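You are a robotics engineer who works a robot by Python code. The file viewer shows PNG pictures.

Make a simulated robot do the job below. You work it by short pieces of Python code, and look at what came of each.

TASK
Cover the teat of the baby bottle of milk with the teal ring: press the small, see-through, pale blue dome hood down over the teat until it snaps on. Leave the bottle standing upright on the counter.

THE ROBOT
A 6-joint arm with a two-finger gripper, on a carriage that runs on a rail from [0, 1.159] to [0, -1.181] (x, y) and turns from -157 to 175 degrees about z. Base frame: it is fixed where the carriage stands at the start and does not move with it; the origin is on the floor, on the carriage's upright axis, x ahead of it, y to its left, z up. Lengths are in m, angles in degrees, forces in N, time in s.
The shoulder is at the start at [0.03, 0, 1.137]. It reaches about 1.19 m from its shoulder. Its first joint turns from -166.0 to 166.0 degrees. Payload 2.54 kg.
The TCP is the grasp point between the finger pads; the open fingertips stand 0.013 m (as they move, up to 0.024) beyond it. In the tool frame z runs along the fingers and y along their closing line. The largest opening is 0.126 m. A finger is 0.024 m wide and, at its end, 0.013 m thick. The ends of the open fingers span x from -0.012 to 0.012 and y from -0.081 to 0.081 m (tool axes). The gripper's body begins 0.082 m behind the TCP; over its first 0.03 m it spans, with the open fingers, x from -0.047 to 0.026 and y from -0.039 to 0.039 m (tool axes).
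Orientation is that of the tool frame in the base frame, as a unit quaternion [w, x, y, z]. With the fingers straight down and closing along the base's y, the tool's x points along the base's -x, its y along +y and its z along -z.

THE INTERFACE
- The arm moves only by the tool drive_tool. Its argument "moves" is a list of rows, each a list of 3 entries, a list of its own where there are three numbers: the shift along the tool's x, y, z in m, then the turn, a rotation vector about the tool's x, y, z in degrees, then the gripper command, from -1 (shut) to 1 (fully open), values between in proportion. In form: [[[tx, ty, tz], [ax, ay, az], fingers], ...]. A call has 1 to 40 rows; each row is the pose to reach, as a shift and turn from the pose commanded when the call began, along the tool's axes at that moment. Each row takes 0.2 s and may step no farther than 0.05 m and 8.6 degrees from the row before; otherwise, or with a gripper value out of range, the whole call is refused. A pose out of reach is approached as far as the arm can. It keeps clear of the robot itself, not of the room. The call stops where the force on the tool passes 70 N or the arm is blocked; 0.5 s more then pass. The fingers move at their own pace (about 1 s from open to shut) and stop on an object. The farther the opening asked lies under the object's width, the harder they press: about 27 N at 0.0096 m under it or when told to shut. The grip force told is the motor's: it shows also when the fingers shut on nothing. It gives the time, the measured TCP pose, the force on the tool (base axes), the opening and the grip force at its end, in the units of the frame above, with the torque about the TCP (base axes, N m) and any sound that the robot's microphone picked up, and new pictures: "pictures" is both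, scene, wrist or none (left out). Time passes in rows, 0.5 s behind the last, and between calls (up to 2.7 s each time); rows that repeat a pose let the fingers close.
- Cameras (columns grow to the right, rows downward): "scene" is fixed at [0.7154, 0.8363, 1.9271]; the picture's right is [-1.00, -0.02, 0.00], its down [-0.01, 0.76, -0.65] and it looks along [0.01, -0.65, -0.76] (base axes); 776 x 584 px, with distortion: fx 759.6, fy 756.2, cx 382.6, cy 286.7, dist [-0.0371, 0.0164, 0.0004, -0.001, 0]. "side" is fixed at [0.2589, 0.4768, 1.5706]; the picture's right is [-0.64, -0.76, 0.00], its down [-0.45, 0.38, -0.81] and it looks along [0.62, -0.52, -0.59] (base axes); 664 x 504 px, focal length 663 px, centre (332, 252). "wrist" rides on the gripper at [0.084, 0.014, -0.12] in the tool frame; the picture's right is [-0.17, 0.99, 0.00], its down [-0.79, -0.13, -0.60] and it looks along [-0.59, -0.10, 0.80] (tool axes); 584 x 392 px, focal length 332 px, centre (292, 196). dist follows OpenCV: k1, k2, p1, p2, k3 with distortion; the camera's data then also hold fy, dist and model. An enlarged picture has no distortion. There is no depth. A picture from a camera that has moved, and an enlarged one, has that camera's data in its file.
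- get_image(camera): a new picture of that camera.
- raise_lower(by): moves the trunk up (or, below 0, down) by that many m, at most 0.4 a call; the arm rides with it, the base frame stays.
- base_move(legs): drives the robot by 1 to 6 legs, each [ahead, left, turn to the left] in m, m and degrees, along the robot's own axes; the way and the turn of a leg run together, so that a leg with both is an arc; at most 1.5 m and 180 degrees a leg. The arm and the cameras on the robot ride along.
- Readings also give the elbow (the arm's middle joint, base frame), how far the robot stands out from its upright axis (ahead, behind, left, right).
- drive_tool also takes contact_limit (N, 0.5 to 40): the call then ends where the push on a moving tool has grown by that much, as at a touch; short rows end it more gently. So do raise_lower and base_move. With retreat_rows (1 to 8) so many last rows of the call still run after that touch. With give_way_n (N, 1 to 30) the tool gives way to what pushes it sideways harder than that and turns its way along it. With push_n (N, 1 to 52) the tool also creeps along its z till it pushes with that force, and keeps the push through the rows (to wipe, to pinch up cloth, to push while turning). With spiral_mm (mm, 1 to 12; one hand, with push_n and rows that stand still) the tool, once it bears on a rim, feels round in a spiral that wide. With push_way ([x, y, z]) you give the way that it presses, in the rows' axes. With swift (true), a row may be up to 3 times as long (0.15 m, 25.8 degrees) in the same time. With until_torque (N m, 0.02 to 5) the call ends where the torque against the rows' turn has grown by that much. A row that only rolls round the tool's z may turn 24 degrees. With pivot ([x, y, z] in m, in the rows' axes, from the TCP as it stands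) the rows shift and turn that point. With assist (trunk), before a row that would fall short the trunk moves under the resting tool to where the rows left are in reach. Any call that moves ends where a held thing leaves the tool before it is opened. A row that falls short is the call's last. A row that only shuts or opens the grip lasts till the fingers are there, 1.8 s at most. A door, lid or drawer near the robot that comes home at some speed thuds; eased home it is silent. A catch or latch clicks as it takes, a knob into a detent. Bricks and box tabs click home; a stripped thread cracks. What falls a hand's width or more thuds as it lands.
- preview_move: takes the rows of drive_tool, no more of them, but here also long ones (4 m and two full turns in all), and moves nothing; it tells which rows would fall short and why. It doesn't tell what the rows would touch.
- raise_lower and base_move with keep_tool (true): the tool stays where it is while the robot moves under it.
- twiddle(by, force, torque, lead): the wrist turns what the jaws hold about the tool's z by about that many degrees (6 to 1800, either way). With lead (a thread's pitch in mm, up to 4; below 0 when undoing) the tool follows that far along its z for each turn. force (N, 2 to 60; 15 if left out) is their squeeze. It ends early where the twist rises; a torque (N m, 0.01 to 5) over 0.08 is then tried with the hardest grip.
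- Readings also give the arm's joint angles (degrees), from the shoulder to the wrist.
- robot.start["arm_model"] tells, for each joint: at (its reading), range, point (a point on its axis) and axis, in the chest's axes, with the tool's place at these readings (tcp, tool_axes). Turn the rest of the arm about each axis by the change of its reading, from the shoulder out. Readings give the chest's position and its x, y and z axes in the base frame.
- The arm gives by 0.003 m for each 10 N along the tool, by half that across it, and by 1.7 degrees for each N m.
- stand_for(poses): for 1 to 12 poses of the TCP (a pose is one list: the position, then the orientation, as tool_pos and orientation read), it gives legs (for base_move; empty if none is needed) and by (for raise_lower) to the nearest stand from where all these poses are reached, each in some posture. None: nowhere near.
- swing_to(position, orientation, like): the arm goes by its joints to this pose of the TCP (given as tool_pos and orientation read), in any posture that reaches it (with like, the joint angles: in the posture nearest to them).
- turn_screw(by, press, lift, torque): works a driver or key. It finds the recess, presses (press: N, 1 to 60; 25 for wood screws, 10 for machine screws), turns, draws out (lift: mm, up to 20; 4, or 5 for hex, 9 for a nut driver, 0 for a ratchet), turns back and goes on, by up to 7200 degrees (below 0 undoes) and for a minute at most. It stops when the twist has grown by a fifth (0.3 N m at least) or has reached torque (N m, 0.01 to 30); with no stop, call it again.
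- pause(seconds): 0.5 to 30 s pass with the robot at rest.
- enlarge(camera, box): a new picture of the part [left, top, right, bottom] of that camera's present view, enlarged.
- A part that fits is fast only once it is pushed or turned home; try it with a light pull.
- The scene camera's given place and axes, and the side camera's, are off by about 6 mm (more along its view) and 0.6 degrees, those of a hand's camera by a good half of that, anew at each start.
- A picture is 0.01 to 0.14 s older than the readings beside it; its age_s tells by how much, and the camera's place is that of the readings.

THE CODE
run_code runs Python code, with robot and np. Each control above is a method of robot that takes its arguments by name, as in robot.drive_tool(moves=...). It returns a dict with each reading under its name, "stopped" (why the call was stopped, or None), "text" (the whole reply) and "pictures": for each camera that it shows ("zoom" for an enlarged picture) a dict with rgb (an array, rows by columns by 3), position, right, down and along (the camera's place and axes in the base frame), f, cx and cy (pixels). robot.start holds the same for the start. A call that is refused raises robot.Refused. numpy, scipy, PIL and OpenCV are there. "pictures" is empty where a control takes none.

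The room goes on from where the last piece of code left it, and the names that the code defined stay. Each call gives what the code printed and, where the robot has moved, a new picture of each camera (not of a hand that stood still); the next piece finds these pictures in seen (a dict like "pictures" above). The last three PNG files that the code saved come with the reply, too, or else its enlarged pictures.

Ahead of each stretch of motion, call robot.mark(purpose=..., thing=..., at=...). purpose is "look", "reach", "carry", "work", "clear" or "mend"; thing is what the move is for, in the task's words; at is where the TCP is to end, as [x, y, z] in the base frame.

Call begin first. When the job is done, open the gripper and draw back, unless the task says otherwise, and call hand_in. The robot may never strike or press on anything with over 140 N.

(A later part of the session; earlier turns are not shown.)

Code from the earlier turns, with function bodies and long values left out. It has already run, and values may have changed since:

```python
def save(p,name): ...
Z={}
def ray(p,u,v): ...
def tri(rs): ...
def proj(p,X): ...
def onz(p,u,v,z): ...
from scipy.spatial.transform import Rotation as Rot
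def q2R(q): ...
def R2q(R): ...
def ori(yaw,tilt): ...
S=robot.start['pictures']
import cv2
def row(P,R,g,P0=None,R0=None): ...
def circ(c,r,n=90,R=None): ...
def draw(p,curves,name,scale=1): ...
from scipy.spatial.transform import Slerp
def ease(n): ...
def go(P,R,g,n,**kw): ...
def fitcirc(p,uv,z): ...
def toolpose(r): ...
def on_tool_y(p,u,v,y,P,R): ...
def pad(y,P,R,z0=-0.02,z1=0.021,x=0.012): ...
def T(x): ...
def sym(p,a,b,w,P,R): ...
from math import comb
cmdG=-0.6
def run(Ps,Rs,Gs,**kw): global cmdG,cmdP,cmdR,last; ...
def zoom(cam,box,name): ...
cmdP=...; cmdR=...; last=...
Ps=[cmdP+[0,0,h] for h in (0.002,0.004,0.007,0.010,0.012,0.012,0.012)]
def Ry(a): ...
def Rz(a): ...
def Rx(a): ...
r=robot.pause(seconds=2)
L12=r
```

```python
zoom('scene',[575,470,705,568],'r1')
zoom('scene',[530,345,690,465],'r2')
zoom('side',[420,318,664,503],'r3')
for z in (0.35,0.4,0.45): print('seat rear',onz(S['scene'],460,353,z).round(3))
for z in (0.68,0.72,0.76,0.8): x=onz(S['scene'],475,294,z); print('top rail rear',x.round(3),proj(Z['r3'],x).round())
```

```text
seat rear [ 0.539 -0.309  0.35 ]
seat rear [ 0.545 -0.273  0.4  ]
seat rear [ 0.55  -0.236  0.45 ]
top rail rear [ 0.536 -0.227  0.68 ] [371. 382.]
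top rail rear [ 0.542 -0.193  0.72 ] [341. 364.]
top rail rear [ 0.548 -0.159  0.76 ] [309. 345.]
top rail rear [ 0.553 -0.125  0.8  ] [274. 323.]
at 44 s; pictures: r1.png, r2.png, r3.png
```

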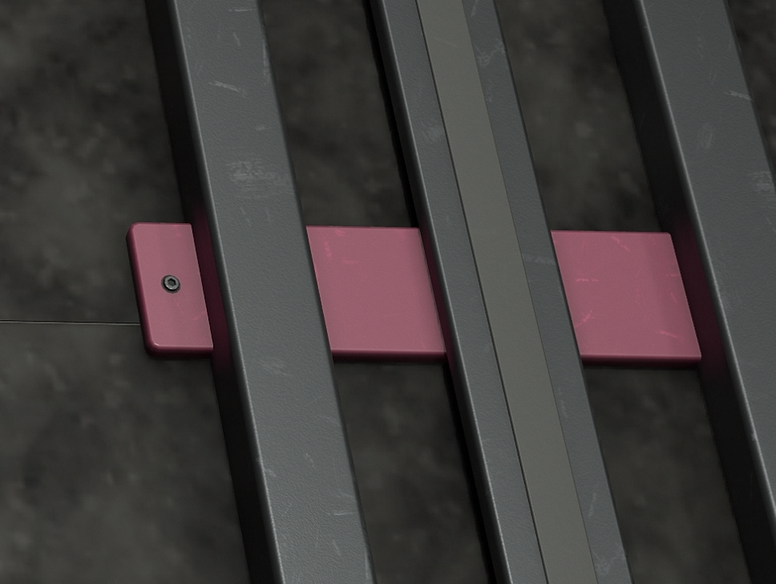

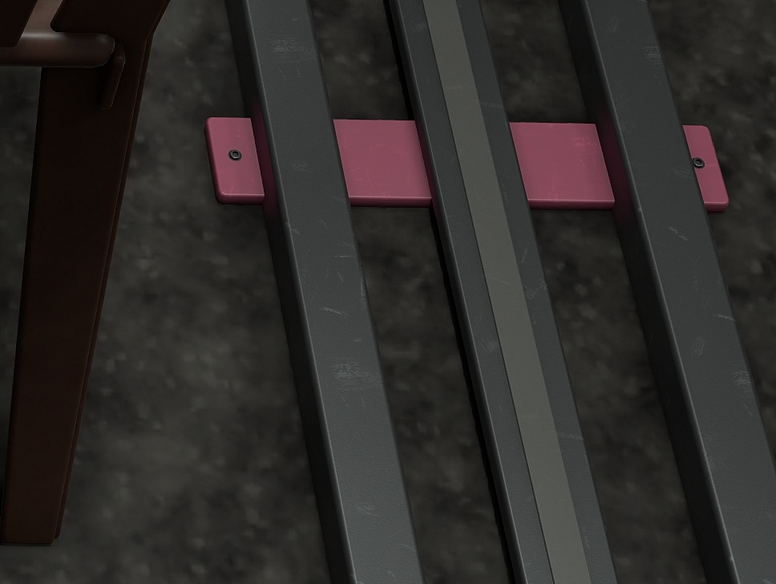

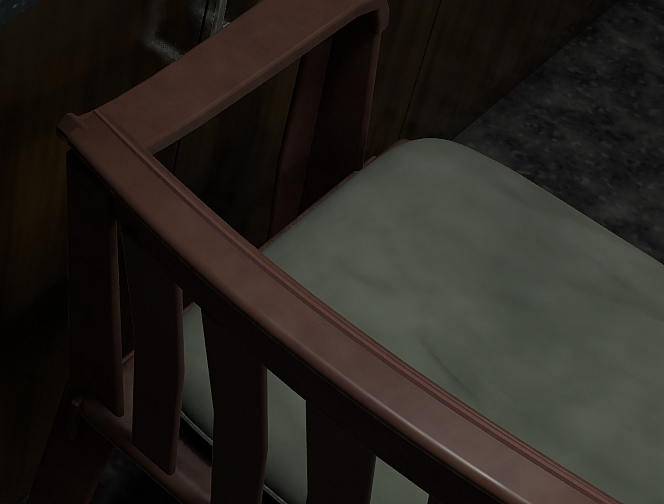

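```python
# pan model in tool axes (at the sagged stop): up = -y, forward = +z
def panpts(P,R):
    a=np.linspace(0,2*np.pi,48)
    rim=np.stack([0.070*np.sin(a),0*a-0.002,0.19+0.070*np.cos(a)],1)
    bot=np.stack([0.063*np.sin(a),0*a+0.073,0.192+0.063*np.cos(a)],1)
    return P+R.apply(rim),P+R.apply(bot)
def bez(ctrl,s):
    ctrl=np.array(ctrl,float); n=len(ctrl)-1; tt=np.linspace(0,1,600)
    C=sum(comb(n,i)*(tt**i*(1-tt)**(n-i))[:,None]*ctrl[i] for i in range(n+1))
    sl=np.r_[0,np.cumsum(np.linalg.norm(np.diff(C,axis=0),axis=1))]
    return [np.array([np.interp(k*sl[-1],sl,C[:,j]) for j in range(3)]) for k in s]
def pori(yaw,tilt): return ori(yaw,tilt)*Rz(-90)   # pan opens toward yaw; tilt 0 = hanging, 90 = level
print((pori(-1.6,78.5).inv()*cmdR).as_rotvec(degrees=True))
draw(Z['d12'],panpts(*toolpose(L12)),'o1.png')
s=ease(30)
E=np.array([0.90,-0.76,1.135])
Ps=bez([cmdP,cmdP+[-0.02,0.05,0.09],[0.97,-0.80,1.14],E],s)
Rs=[pori(-1.6+31.6*k,78.5-63.5*k**1.3) for k in s]
for P,R in list(zip(Ps,Rs))[::3]:
    X=np.vstack(panpts(P,R)); print(P.round(3),X.min(0).round(3),X.max(0).round(3))
pv=robot.preview_move(moves=[row(P,R,-1) for P,R in zip(Ps,Rs)])['text'];print(pv)
if 'every row is in reach' in pv:
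    robot.mark(purpose='mend',thing='saucepan, to scoop up the fallen hood',at=E.tolist())
    run(Ps,Rs,[-0.88]*len(Ps)); L13=last
    zoom('side',[464,0,664,200],'d13'); zoom('wrist',[120,0,480,282],'w13')
```

```text
[ 0.22236822 -0.06162311  0.07629589]
[ 1.058 -1.075  0.961] [ 1.17  -1.149  0.839] [ 1.313 -1.01   0.939]
[ 1.055 -1.066  0.975] [ 1.165 -1.136  0.848] [ 1.309 -0.996  0.95 ]
[ 1.047 -1.043  0.999] [ 1.151 -1.105  0.859] [ 1.297 -0.965  0.968]
[ 1.033 -1.006  1.029] [ 1.125 -1.056  0.866] [ 1.274 -0.916  0.986]
[ 1.016 -0.958  1.06 ] [ 1.087 -0.996  0.867] [ 1.238 -0.857  1.001]
[ 0.994 -0.905  1.088] [ 1.039 -0.94   0.866] [ 1.188 -0.796  1.011]
[ 0.97  -0.853  1.11 ] [ 0.985 -0.892  0.865] [ 1.129 -0.744  1.017]
[ 0.945 -0.808  1.126] [ 0.931 -0.856  0.867] [ 1.07  -0.705  1.021]
[ 0.921 -0.777  1.134] [ 0.885 -0.834  0.869] [ 1.021 -0.682  1.022]
[ 0.904 -0.762  1.135] [ 0.854 -0.826  0.87 ] [ 0.989 -0.674  1.02 ]
every row is in reach
time: 51.3
tool_pos: [0.899, -0.7592, 1.1344]
orientation: [-0.114, 0.858, -0.497, 0.065]
contact_force: [0.2, 0.4, -4.4]
ft_torque: [-0.01, -0.03, 0.04]
grip_width: 0.0217
grasp_force: 26.5
joint angles: [-9.0, 46.1, 0.0, 102.0, 5.5, 75.9, -111.5]
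elbow: [0.3486, -0.8686, 1.4485]
joints allow a turn about the tool's z of: [280.0, -60.0]
trunk travel left (down, up): [-0.358, 0.132]
robot x, y, heading: [-0.001, -0.9202, -0.2]
stands out: [0.934, 0.238, 2.308, 0.492]
chest position: [0.0, -0.9187, 1.1379]
chest axes: [[1.0, 0.0, -0.0002], [0.0, 1.0, -0.0001], [0.0002, 0.0001, 1.0]]
cmd [ 0.9   -0.76   1.135] [ 0.113  -0.8586  0.4957 -0.0653]
at 51 s; pictures: scene, wrist, side, o1.png, d13.png, w13.png
```

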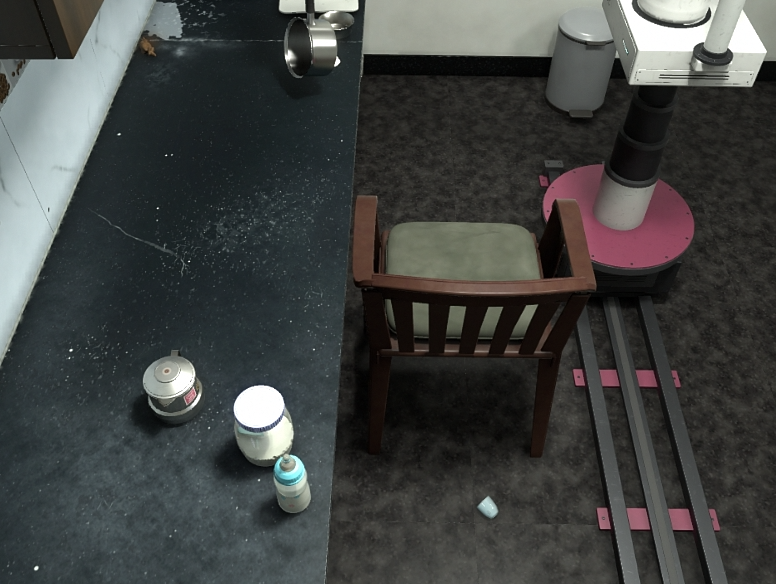

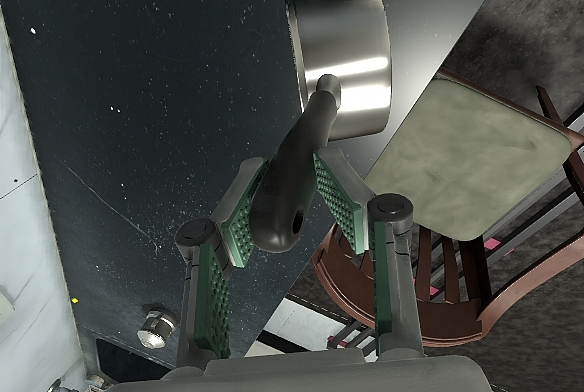

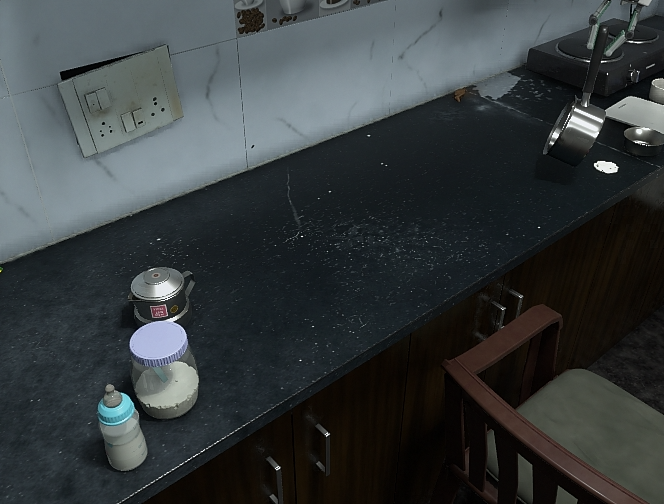

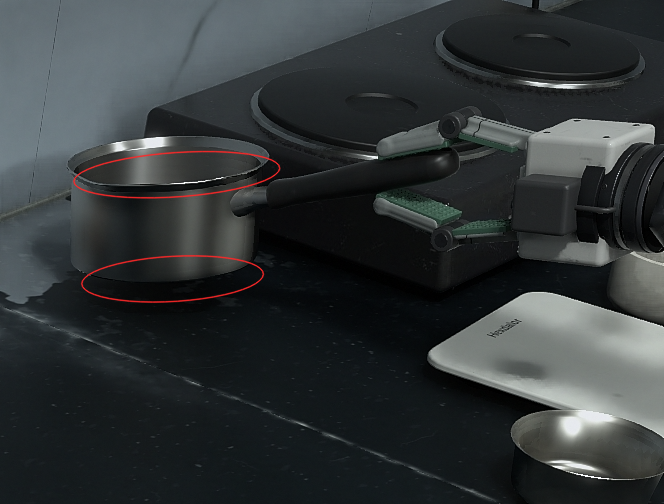

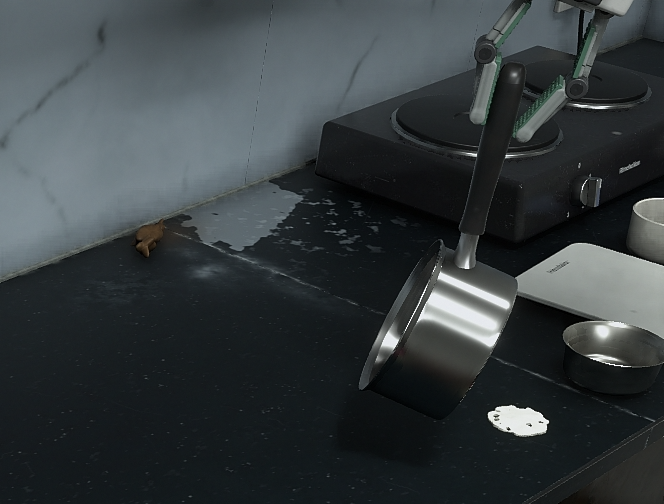

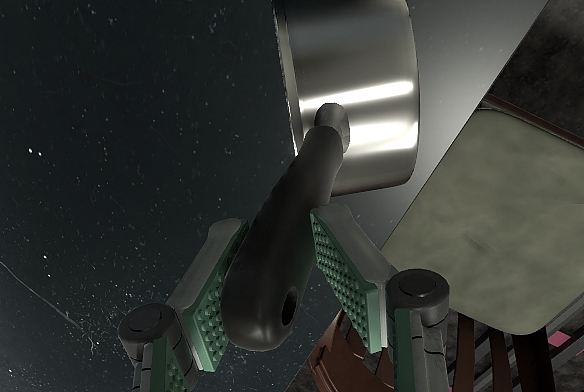

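```python
s=ease(28)
E=np.array([0.58,-0.92,1.06])
Ps=bez([cmdP,[0.75,-0.78,1.15],[0.62,-0.86,1.14],E],s)
Rs=[pori(30-120*k,15-5*k) for k in s]
for P,R in list(zip(Ps,Rs))[::4]:
    X=np.vstack(panpts(P,R)); print(P.round(3),X.min(0).round(3),X.max(0).round(3))
pv=robot.preview_move(moves=[row(P,R,-1) for P,R in zip(Ps,Rs)])['text'];print(pv)
if 'every row is in reach' in pv:
    robot.mark(purpose='mend',thing='fallen hood (bring the saucepan to it)',at=[0.53,-0.04,0.28])
    run(Ps,Rs,[-0.88]*len(Ps))
    if not last['stopped']:
        last=robot.raise_lower(by=-0.356,keep_tool=True); print(last['text']); cmdP,cmdR=toolpose(last)
```

```text
[ 0.899 -0.76   1.135] [ 0.846 -0.826  0.87 ] [ 0.981 -0.673  1.02 ]
[ 0.871 -0.765  1.138] [ 0.823 -0.832  0.872] [ 0.947 -0.681  1.022]
[ 0.812 -0.779  1.141] [ 0.772 -0.847  0.876] [ 0.876 -0.707  1.024]
[ 0.736 -0.807  1.138] [ 0.681 -0.889  0.873] [ 0.807 -0.738  1.022]
[ 0.662 -0.847  1.124] [ 0.592 -0.924  0.859] [ 0.742 -0.78   1.006]
[ 0.609 -0.887  1.096] [ 0.538 -0.947  0.832] [ 0.687 -0.831  0.978]
[ 0.584 -0.914  1.068] [ 0.517 -0.962  0.804] [ 0.656 -0.864  0.95 ]
every row is in reach
time: 57.4
tool_pos: [0.5795, -0.9201, 1.0601]
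orientation: [0.0, 0.0, 0.996, -0.09]
contact_force: [0.9, 0.5, -4.1]
ft_torque: [-0.05, 0.03, 0.04]
grip_width: 0.0217
grasp_force: 26.5
joint angles: [-4.3, 18.2, 0.0, 130.9, -10.3, 90.8, 4.3]
elbow: [0.1703, -0.9075, 1.5638]
joints allow a turn about the tool's z of: [160.0, -170.0]
trunk travel left (down, up): [-0.358, 0.132]
robot x, y, heading: [-0.001, -0.9202, -0.2]
stands out: [0.627, 0.238, 2.308, 0.492]
chest position: [0.0, -0.9187, 1.1379]
chest axes: [[1.0, 0.0, -0.0002], [0.0, 1.0, 0.0], [0.0002, 0.0, 1.0]]
cmd [ 0.58 -0.92  1.06] [ 0.      0.      0.9962 -0.0872]
time: 63.3
tool_pos: [0.579, -0.9203, 1.0606]
orientation: [0.0, 0.001, 0.996, -0.09]
contact_force: [0.1, -0.6, -3.1]
ft_torque: [-0.07, 0.04, 0.01]
grip_width: 0.0217
grasp_force: 26.9
joint angles: [-4.3, 5.6, 0.0, 80.7, -10.3, 90.8, 4.3]
elbow: [0.0746, -0.9178, 1.2264]
trunk travel left (down, up): [-0.002, 0.488]
robot x, y, heading: [-0.001, -0.9202, -0.2]
stands out: [0.627, 0.237, 2.308, 0.492]
chest position: [0.0002, -0.9199, 0.7808]
chest axes: [[1.0, 0.0, -0.0001], [0.0, 1.0, 0.0], [0.0001, 0.0, 1.0]]
at 63 s; pictures: scene, wrist, side
```

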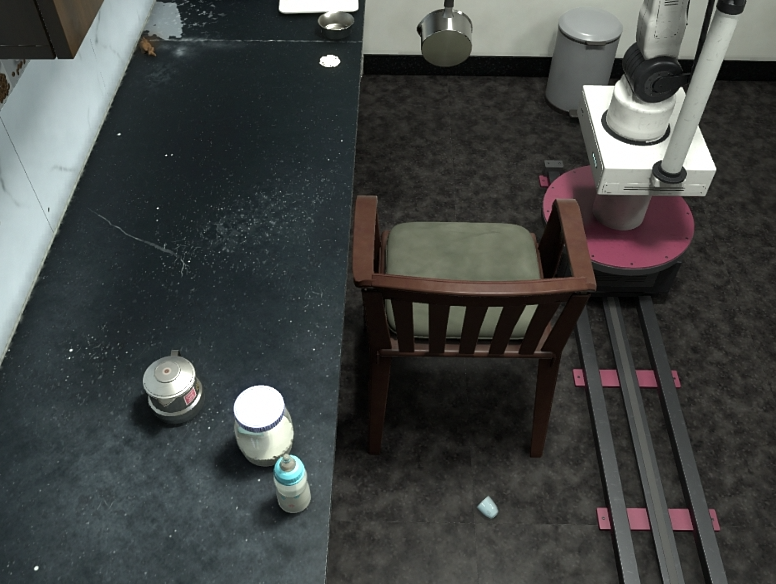

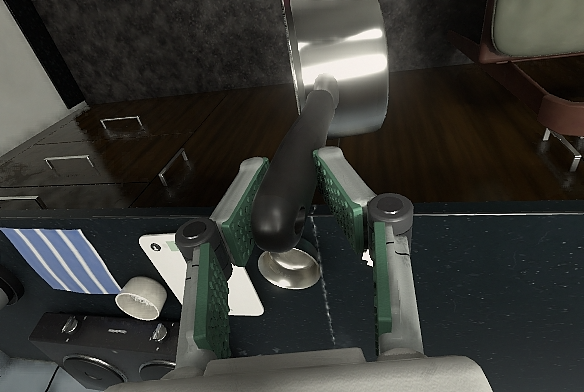

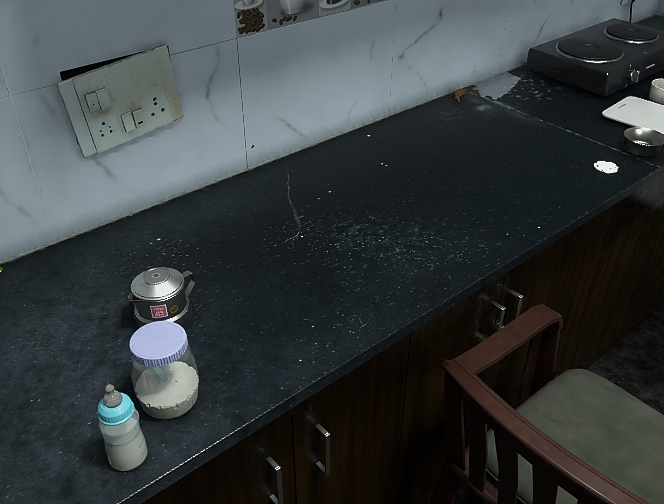

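```python
last=robot.base_move(legs=[[0,1.46,0]]); print(last['text']); cmdP,cmdR=toolpose(last); L14=last
```

```text
time: 70.6
tool_pos: [0.5805, 0.5219, 1.0593]
orientation: [0.0, 0.003, 0.996, -0.09]
contact_force: [0.5, 0.4, -3.4]
ft_torque: [-0.05, -0.01, 0.0]
grip_width: 0.0217
grasp_force: 27.0
joint angles: [-4.3, 5.7, 0.0, 80.8, -10.3, 90.8, 4.3]
elbow: [0.0719, 0.5268, 1.2237]
trunk travel left (down, up): [-0.001, 0.489]
robot x, y, heading: [0.0044, 0.5272, 0.1]
stands out: [0.627, 0.237, 0.864, 1.937]
chest position: [0.0004, 0.5254, 0.7806]
chest axes: [[1.0, -0.003, -0.0001], [0.003, 1.0, 0.0], [0.0001, 0.0, 1.0]]
at 71 s; pictures: scene, wrist, side
```

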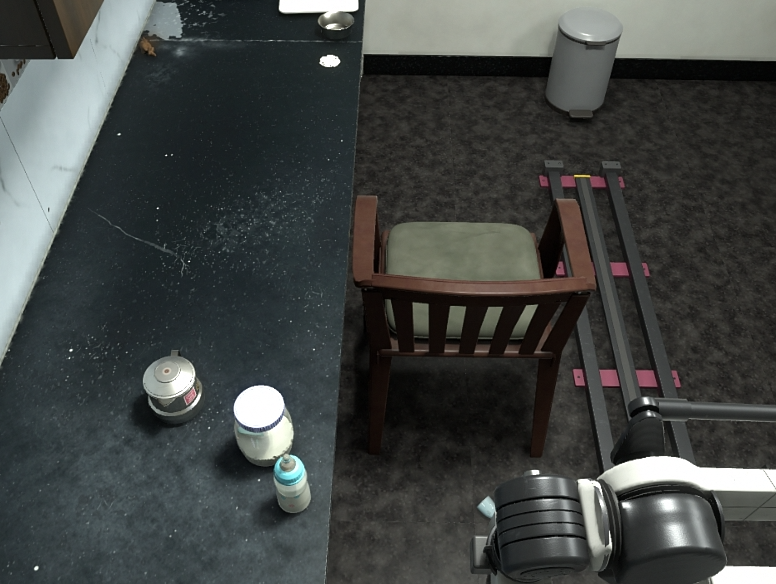

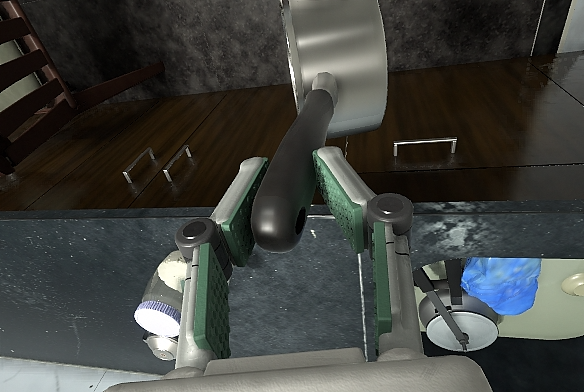

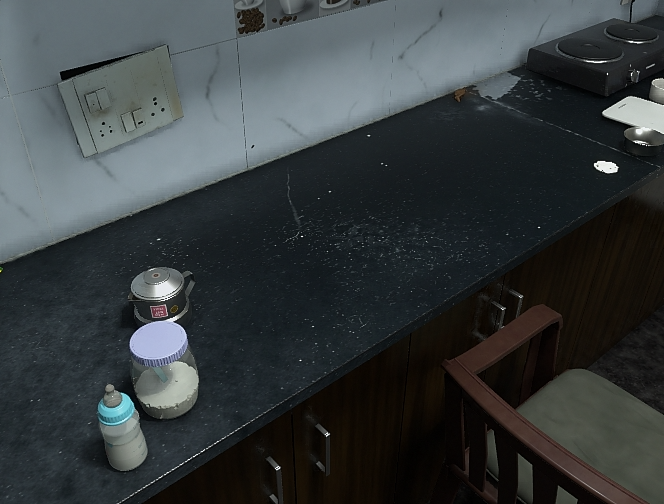

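```python
s=ease(40)
E=np.array([0.52,-0.04,0.30])
Ps=bez([cmdP,[0.60,0.20,0.95],[0.53,-0.03,0.65],E],s)
Rs=[pori(-90-90*k,10-10*k) for k in s]
pv=robot.preview_move(moves=[row(P,R,-1) for P,R in zip(Ps,Rs)])['text'];print(pv)
print(np.linalg.norm(np.diff(Ps,axis=0),axis=1).max())
if 'every row is in reach' in pv:
    run(Ps,Rs,[-0.88]*len(Ps)); L15=last
    zoom('scene',[400,420,540,530],'s15'); zoom('wrist',[170,0,410,161],'w15')
```

```text
every row is in reach
0.03953321444268979
time: 78.9
tool_pos: [0.5206, -0.0405, 0.3]
orientation: [-0.001, 0.707, 0.708, -0.003]
contact_force: [0.3, 0.2, -3.7]
ft_torque: [-0.01, 0.08, -0.02]
grip_width: 0.0211
grasp_force: 25.9
joint angles: [48.9, 76.0, 0.0, 148.7, -0.2, 90.1, 40.8]
elbow: [0.3146, 0.1944, 0.8904]
joints allow a turn about the tool's z of: [130.0, -210.0]
trunk travel left (down, up): [-0.001, 0.489]
robot x, y, heading: [0.0044, 0.5274, 0.1]
stands out: [0.576, 0.238, 0.864, 1.937]
chest position: [0.0004, 0.5255, 0.7806]
chest axes: [[1.0, -0.003, -0.0002], [0.003, 1.0, 0.0002], [0.0002, -0.0002, 1.0]]
cmd [ 0.52 -0.04  0.3 ] [0.     0.7071 0.7071 0.    ]
at 79 s; pictures: scene, wrist, side, s15.png, w15.png
```

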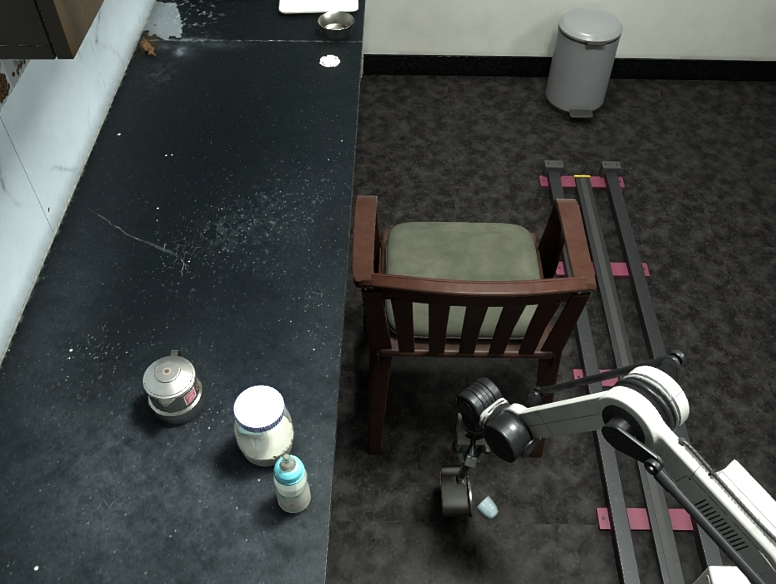

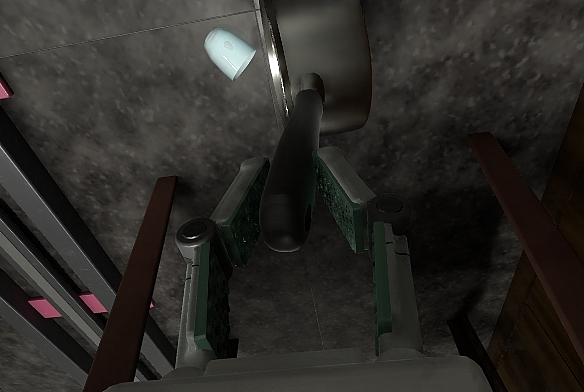

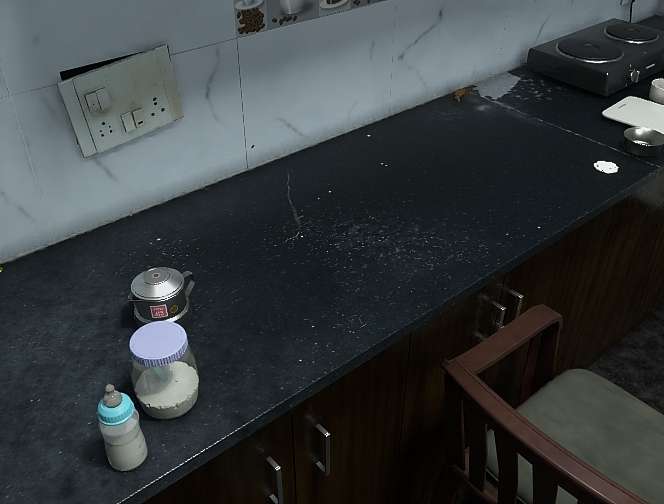

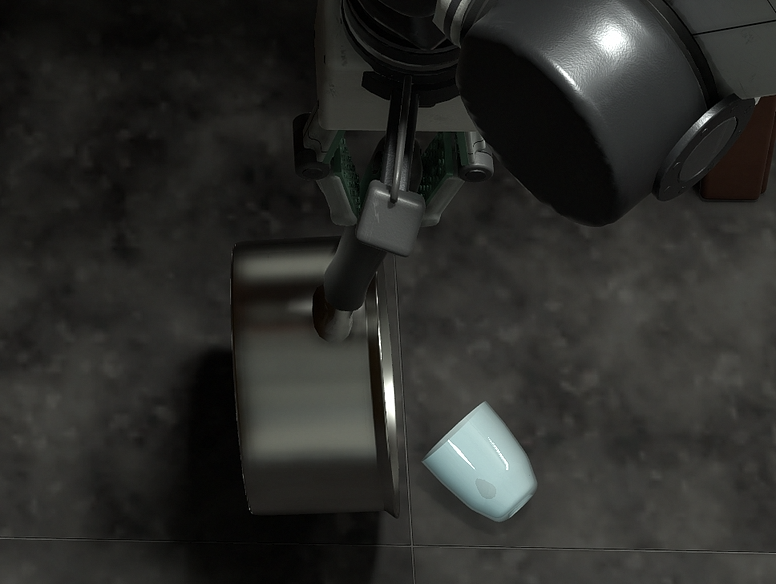

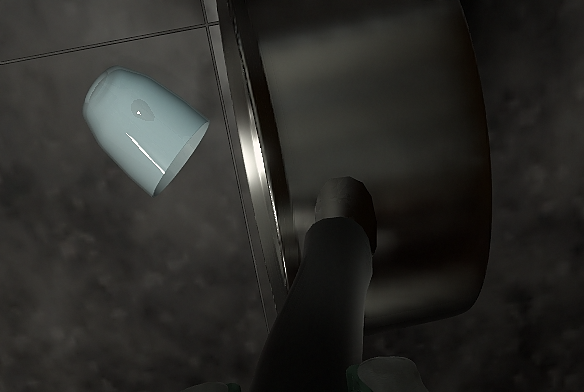

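```python
S15=dict(seen); P15,R15=toolpose(L15)
PIV=np.array([0,0,0.02])
def panpts(P,R,a=0,b=0):
    t=np.linspace(0,2*np.pi,60); Q=Rx(a)*Ry(b)
    rim=np.stack([0.070*np.sin(t),0*t-0.002,0.17+0.070*np.cos(t)],1)
    bot=np.stack([0.063*np.sin(t),0*t+0.073,0.17+0.063*np.cos(t)],1)
    return P+R.apply(PIV+Q.apply(rim)),P+R.apply(PIV+Q.apply(bot))
print('hood rim centre',tri([ray(Z['s15'],454,431),ray(Z['w15'],181,159)]),onz(Z['w15'],181,159,0.022),onz(Z['s15'],454,431,0.022))
print('hood top',tri([ray(Z['s15'],521,503),ray(Z['w15'],100,84)]),onz(Z['w15'],100,84,0.019),onz(Z['s15'],521,503,0.019))
print('tile cross',tri([ray(Z['s15'],412,546),ray(Z['w15'],209,25)]),onz(Z['w15'],209,25,0),onz(Z['s15'],412,546,0))
print('plate',onz(Z['r1'],133,225,0.01),onz(Z['r1'],152,347,0.01),'rail',onz(Z['r1'],212,347,0.01))
draw(S15['wrist'],panpts(P15,R15,10,0),'o1.png',2)
draw(Z['s15'],panpts(P15,R15,10,0),'o2.png',1)
```

```text
hood rim centre (array([ 0.46551604, -0.04766083,  0.04370606]), [np.float64(0.0019), np.float64(0.0019)]) [ 0.45960991 -0.05356471  0.022     ] [ 0.46449293 -0.05719709  0.022     ]
hood top (array([ 0.435036  , -0.0139554 ,  0.03425092]), [np.float64(0.0002), np.float64(0.0002)]) [ 0.43090293 -0.0163553   0.019     ] [ 0.43298848 -0.02070369  0.019     ]
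tile cross (array([ 0.48566613, -0.00284954,  0.00618966]), [np.float64(0.002), np.float64(0.002)]) [ 0.48286223 -0.00360345  0.        ] [ 0.48698605 -0.00542889  0.        ]
plate [ 0.15751418 -0.0478056   0.01      ] [0.15866003 0.01009558 0.01      ] rail [0.13166686 0.0095934  0.01      ]
at 79 s; pictures: o1.png, o2.png
```

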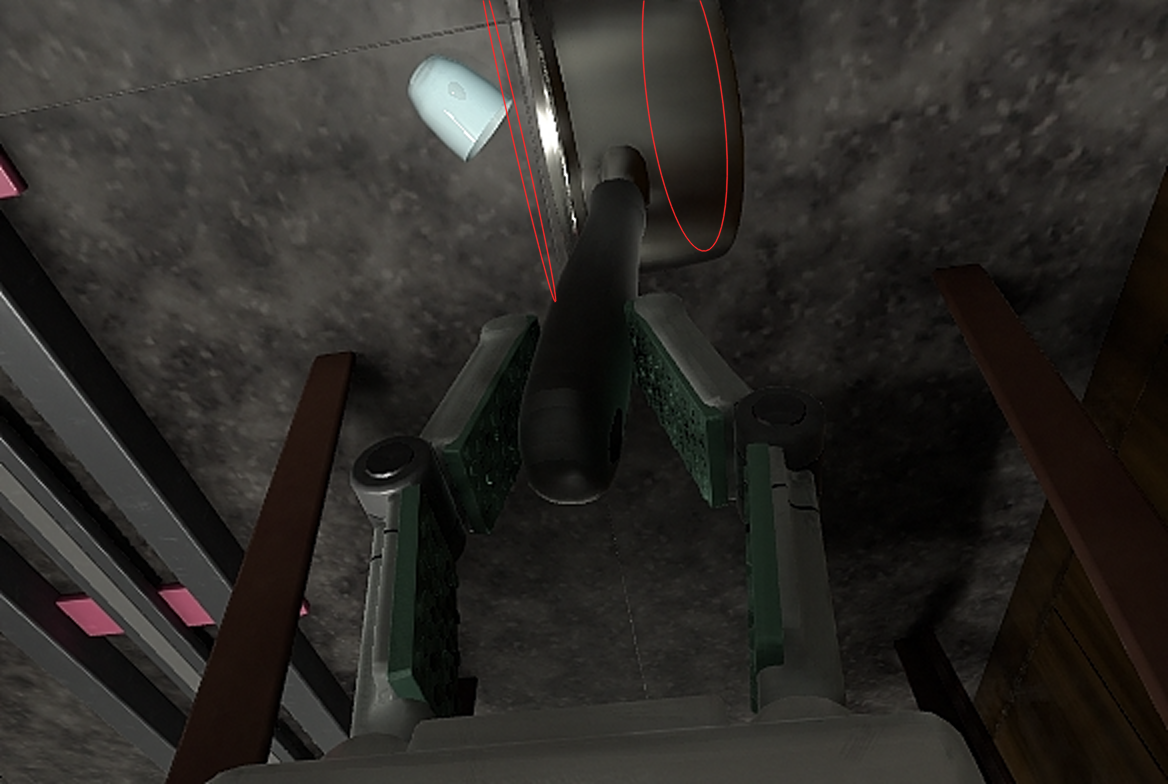

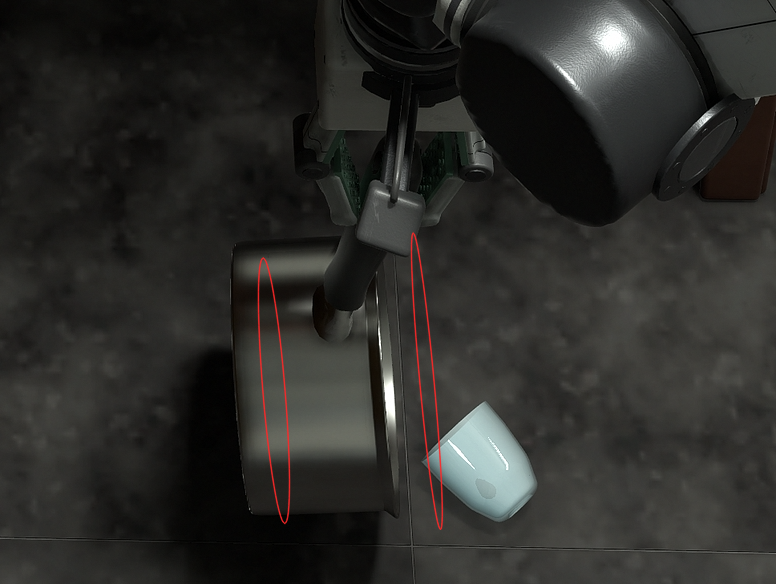

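```python
zs=[0.294,0.286,0.278,0.273,0.270]+list(np.arange(0.269,0.2495,-0.0008))
run([np.array([0.52,-0.04,z]) for z in zs],[cmdR]*len(zs),[-0.88]*len(zs),contact_limit=1.5)
L16=last
zoom('scene',[420,460,520,535],'s16'); zoom('wrist',[170,0,410,161],'w16')
```

```text
time: 81.8
tool_pos: [0.5196, -0.0395, 0.2678]
orientation: [0.0, 0.707, 0.708, -0.002]
contact_force: [-0.4, 1.0, -2.4]
ft_torque: [0.01, 0.08, 0.02]
grip_width: 0.0211
grasp_force: 26.1
joint angles: [48.8, 79.8, 0.0, 149.8, -0.2, 90.1, 40.9]
elbow: [0.3176, 0.1909, 0.8588]
joints allow a turn about the tool's z of: [130.0, -210.0]
trunk travel left (down, up): [-0.001, 0.489]
robot x, y, heading: [0.0044, 0.5274, 0.1]
stands out: [0.575, 0.238, 0.864, 1.937]
chest position: [0.0004, 0.5255, 0.7806]
chest axes: [[1.0, -0.003, -0.0001], [0.003, 1.0, 0.0001], [0.0001, -0.0001, 1.0]]
stopped in row 11: the force on the tool changed by as much as was asked; the commanded pose now lies on the row's line, as far along as the tool got
cmd [ 0.5196 -0.0395  0.2678] [ 0.      0.7066  0.7076 -0.002 ]
at 82 s; pictures: scene, wrist, side, s16.png, w16.png
```

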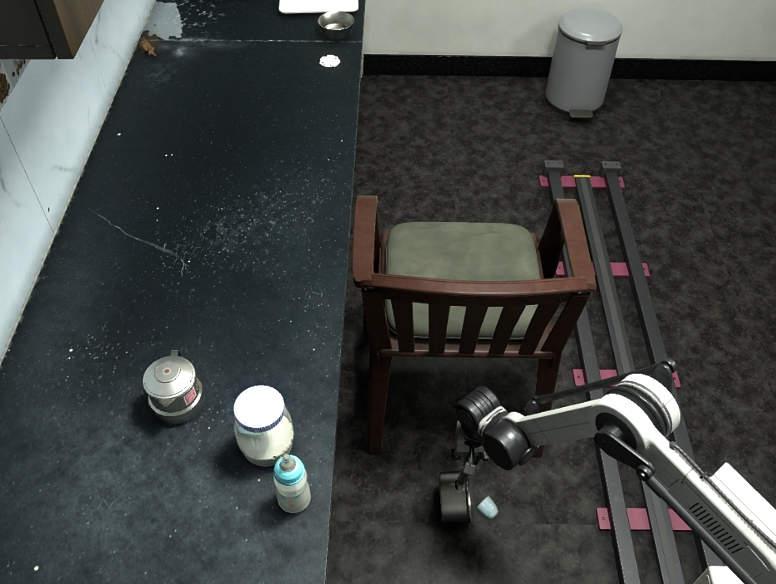

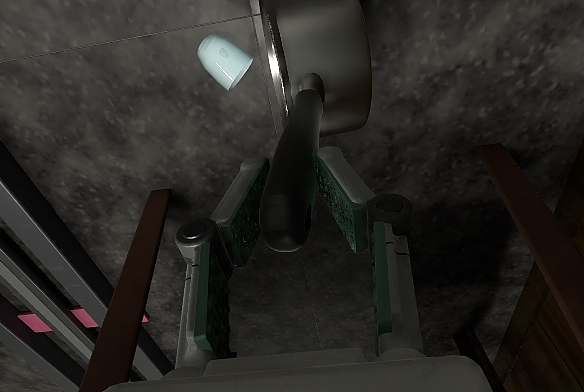

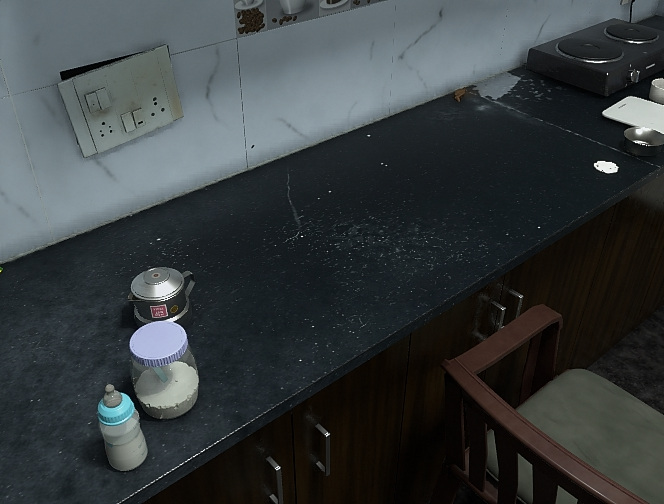

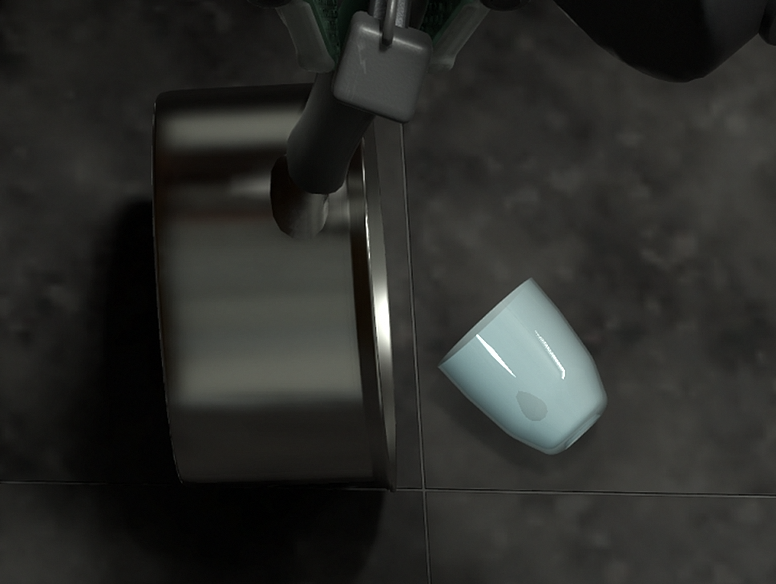

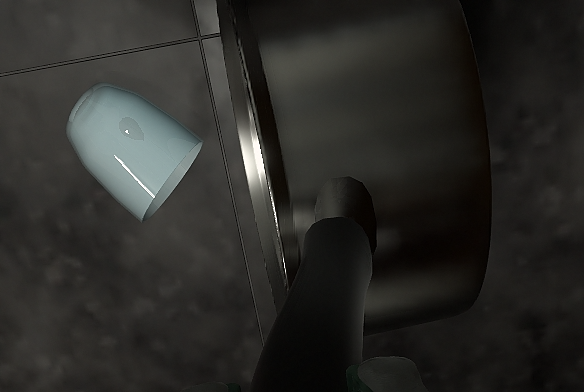

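```python
cmdR=pori(-180,0)
def slide(P,n,R=None,hold=2,**kw):
    R=cmdR if R is None else R
    s=np.r_[ease(n),[1]*hold]; sl=Slerp([0,1],Rot.concatenate([cmdR,R]))
    return run([cmdP+(np.asarray(P)-cmdP)*k for k in s],[sl(min(k,1)) for k in s],[cmdG]*len(s),**kw)
def floorlook(tag):
    u,v=proj(S['scene'],[cmdP[0]-0.02,cmdP[1],0.03])
    zoom('scene',[u-55,v-45,u+65,v+45],'s'+tag); zoom('wrist',[150,0,390,161],'w'+tag)
slide(cmdP+[-0.075,0,0],14)
floorlook('17')
```

```text
time: 85.0
tool_pos: [0.4441, -0.0407, 0.2676]
orientation: [-0.001, 0.707, 0.708, -0.003]
contact_force: [0.9, 0.8, -3.3]
mean force: [-0.16, -0.04, -3.41]
ft_torque: [0.01, 0.08, 0.02]
grip_width: 0.0211
grasp_force: 26.7
joint angles: [53.5, 76.9, 0.0, 156.4, -0.2, 90.1, 36.2]
elbow: [0.2871, 0.1751, 0.8858]
joints allow a turn about the tool's z of: [130.0, -200.0]
trunk travel left (down, up): [-0.001, 0.489]
robot x, y, heading: [0.0044, 0.5274, 0.1]
stands out: [0.5, 0.238, 0.864, 1.937]
chest position: [0.0004, 0.5255, 0.7806]
chest axes: [[1.0, -0.003, -0.0001], [0.003, 1.0, 0.0002], [0.0001, -0.0002, 1.0]]
cmd [ 0.4446 -0.0395  0.2678] [0.     0.7071 0.7071 0.    ]
at 85 s; pictures: scene, wrist, side, s17.png, w17.png
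```

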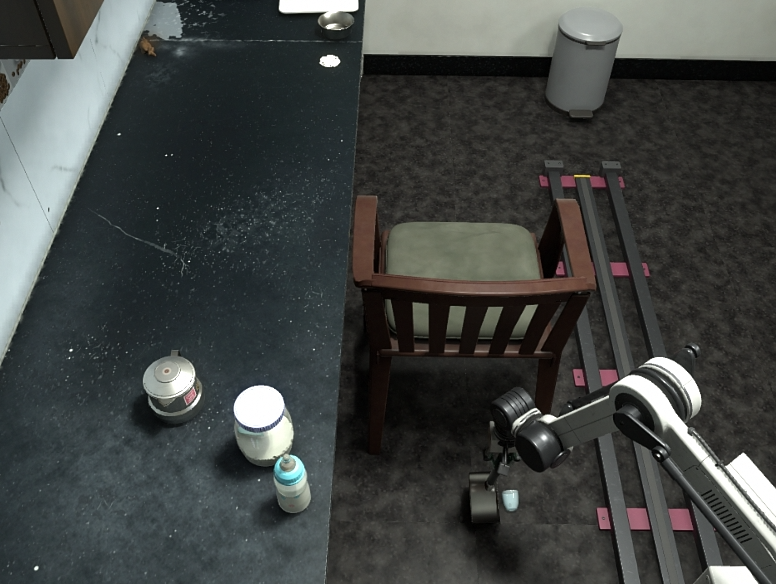

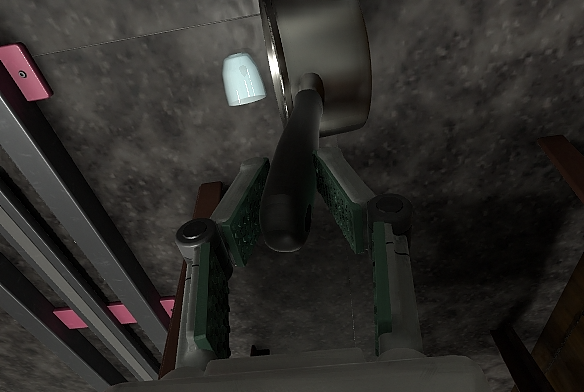

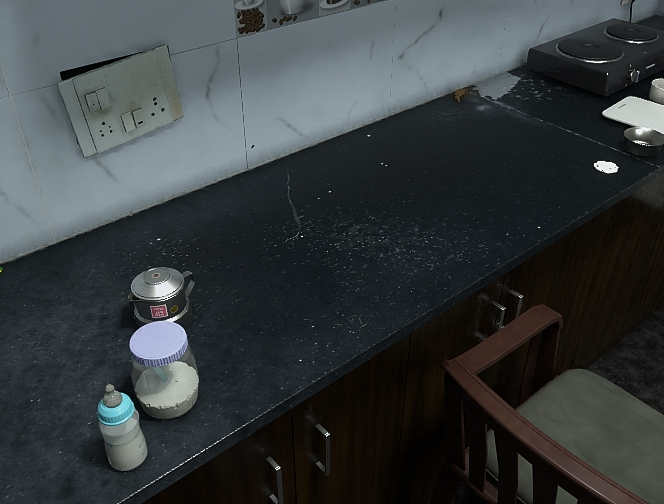

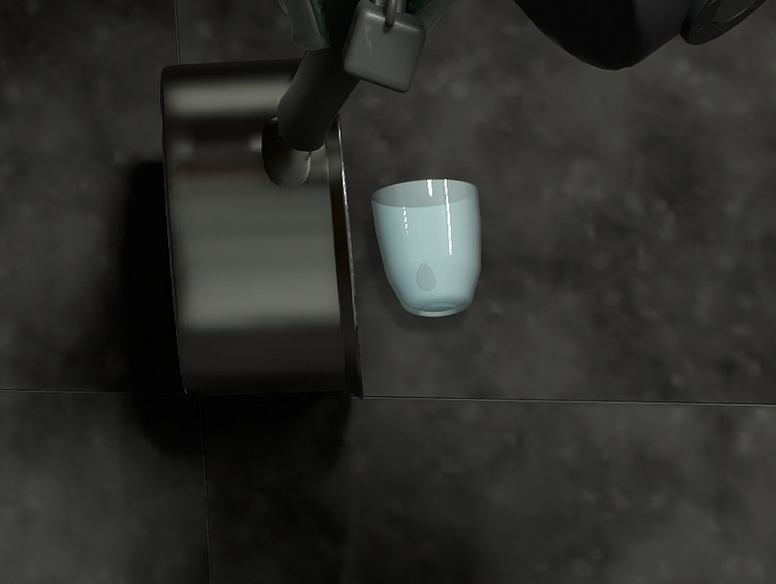

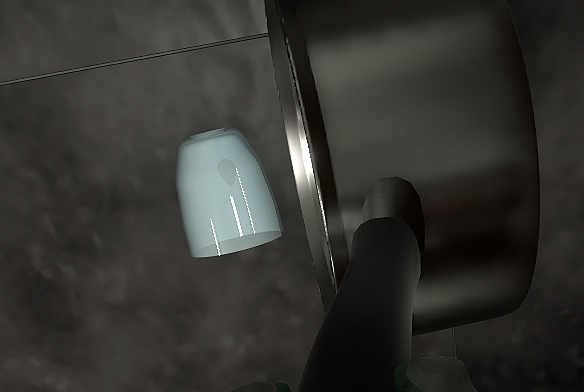

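```python
def hoodfloor(p,z=0.021):
    im=np.asarray(p['rgb']).astype(int)
    m=((im[...,2]-im[...,0]>12)&(im[...,1]-im[...,0]>12)&(im[...,2]>75)&(im[...,2]>im[...,1]-14)).astype(np.uint8)
    m=cv2.morphologyEx(m,cv2.MORPH_CLOSE,np.ones((5,5),np.uint8))
    n,lab,st,ce=cv2.connectedComponentsWithStats(m)
    if n<2: return None
    i=1+st[1:,4].argmax(); return onz(p,*ce[i],z).round(4),st[i]
print(hoodfloor(Z['w17'])); floorlook('17b'); h=hoodfloor(Z['w17b']); print(h,hoodfloor(Z['s17b']))
print('plate',onz(seen['wrist'],20,43,0.01),onz(seen['wrist'],50,95,0.01))
if abs(h[0][1]+0.05)<0.02:
    slide([0.36,h[0][1]-0.008,0.2658],16)
    floorlook('18'); print(hoodfloor(Z['w18']))
```

```text
(array([ 0.3841, -0.0572,  0.021 ]), array([ 180,  129,   98,  123, 8439], dtype=int32))
(array([ 0.3841, -0.0571,  0.021 ]), array([ 180,  129,   97,  122, 8336], dtype=int32)) (array([ 0.3888, -0.0637,  0.021 ]), array([  375,   181,   103,   135, 11206], dtype=int32))
plate [0.1587522  0.01369783 0.01      ] [ 0.15689656 -0.04281646  0.01      ]
time: 88.7
tool_pos: [0.3604, -0.0661, 0.2669]
orientation: [0.001, 0.706, 0.708, 0.0]
contact_force: [0.8, -0.9, -0.3]
mean force: [0.86, 0.24, -0.56]
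ft_torque: [0.0, -0.36, -0.02]
grip_width: 0.0211
grasp_force: 26.8
joint angles: [60.7, 76.0, 0.0, 159.8, 0.1, 89.9, 29.0]
elbow: [0.2433, 0.1445, 0.8905]
joints allow a turn about the tool's z of: [140.0, -200.0]
trunk travel left (down, up): [-0.001, 0.489]
robot x, y, heading: [0.0044, 0.5274, 0.1]
stands out: [0.413, 0.238, 0.864, 1.937]
chest position: [0.0003, 0.5256, 0.7806]
chest axes: [[1.0, -0.003, 0.0], [0.003, 1.0, 0.0], [0.0, 0.0, 1.0]]
cmd [ 0.36   -0.0651  0.2658] [0.     0.7071 0.7071 0.    ]
(array([ 0.2678, -0.0074,  0.021 ]), array([  59,    0,   67,   38, 1352], dtype=int32))
at 89 s; pictures: scene, wrist, side, w17b.png, s18.png, w18.png
```

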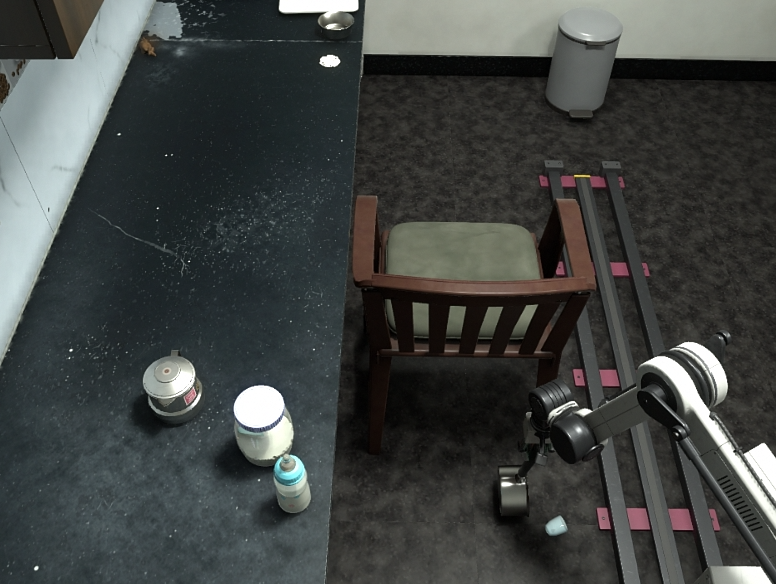

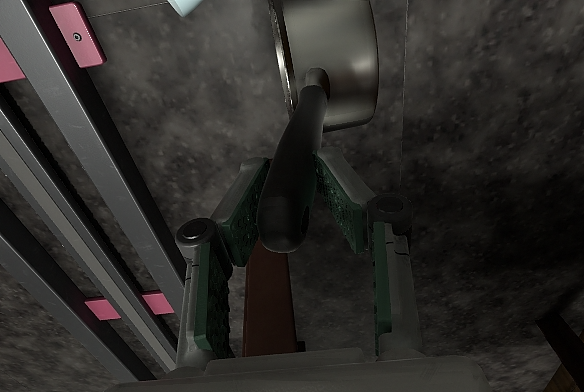

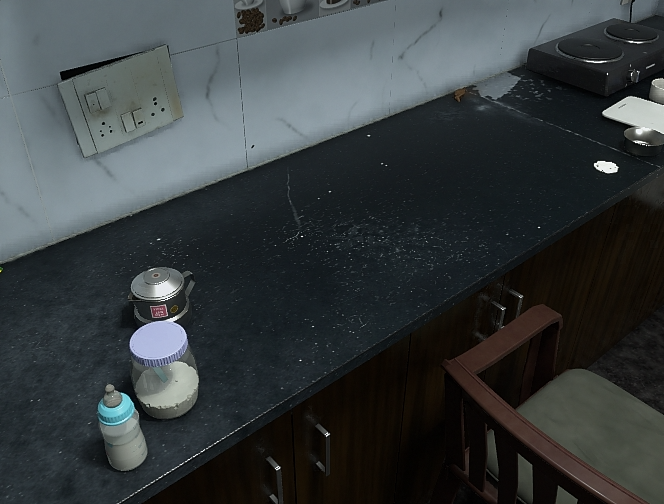

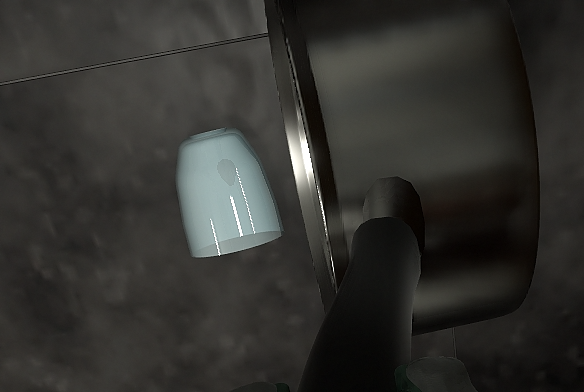

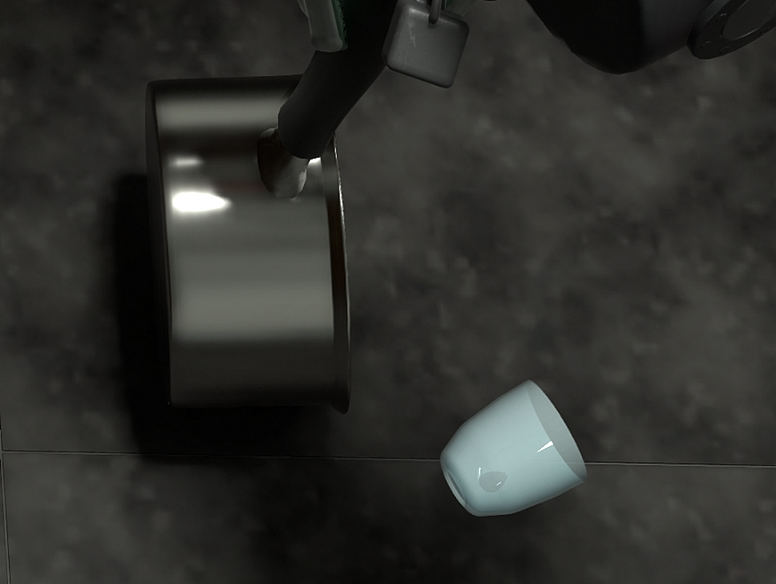

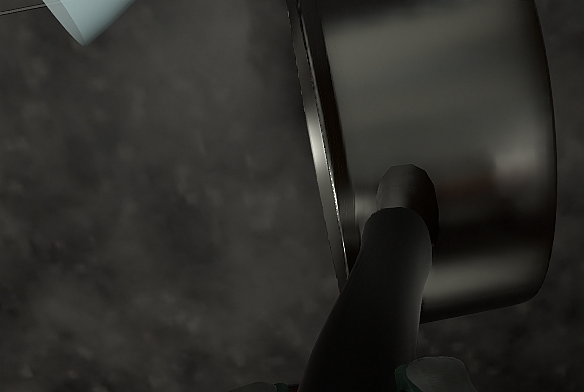

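```python
zoom('scene',[490,460,630,565],'s19'); print(hoodfloor(Z['s19']),hoodfloor(Z['s18']))
```

```text
(array([0.2755, 0.0118, 0.021 ]), array([ 310,  314,  116,  105, 8632], dtype=int32)) (array([0.2798, 0.0012, 0.021 ]), array([  445,   386,   138,   127, 11829], dtype=int32))
at 90 s; pictures: s19.png
```

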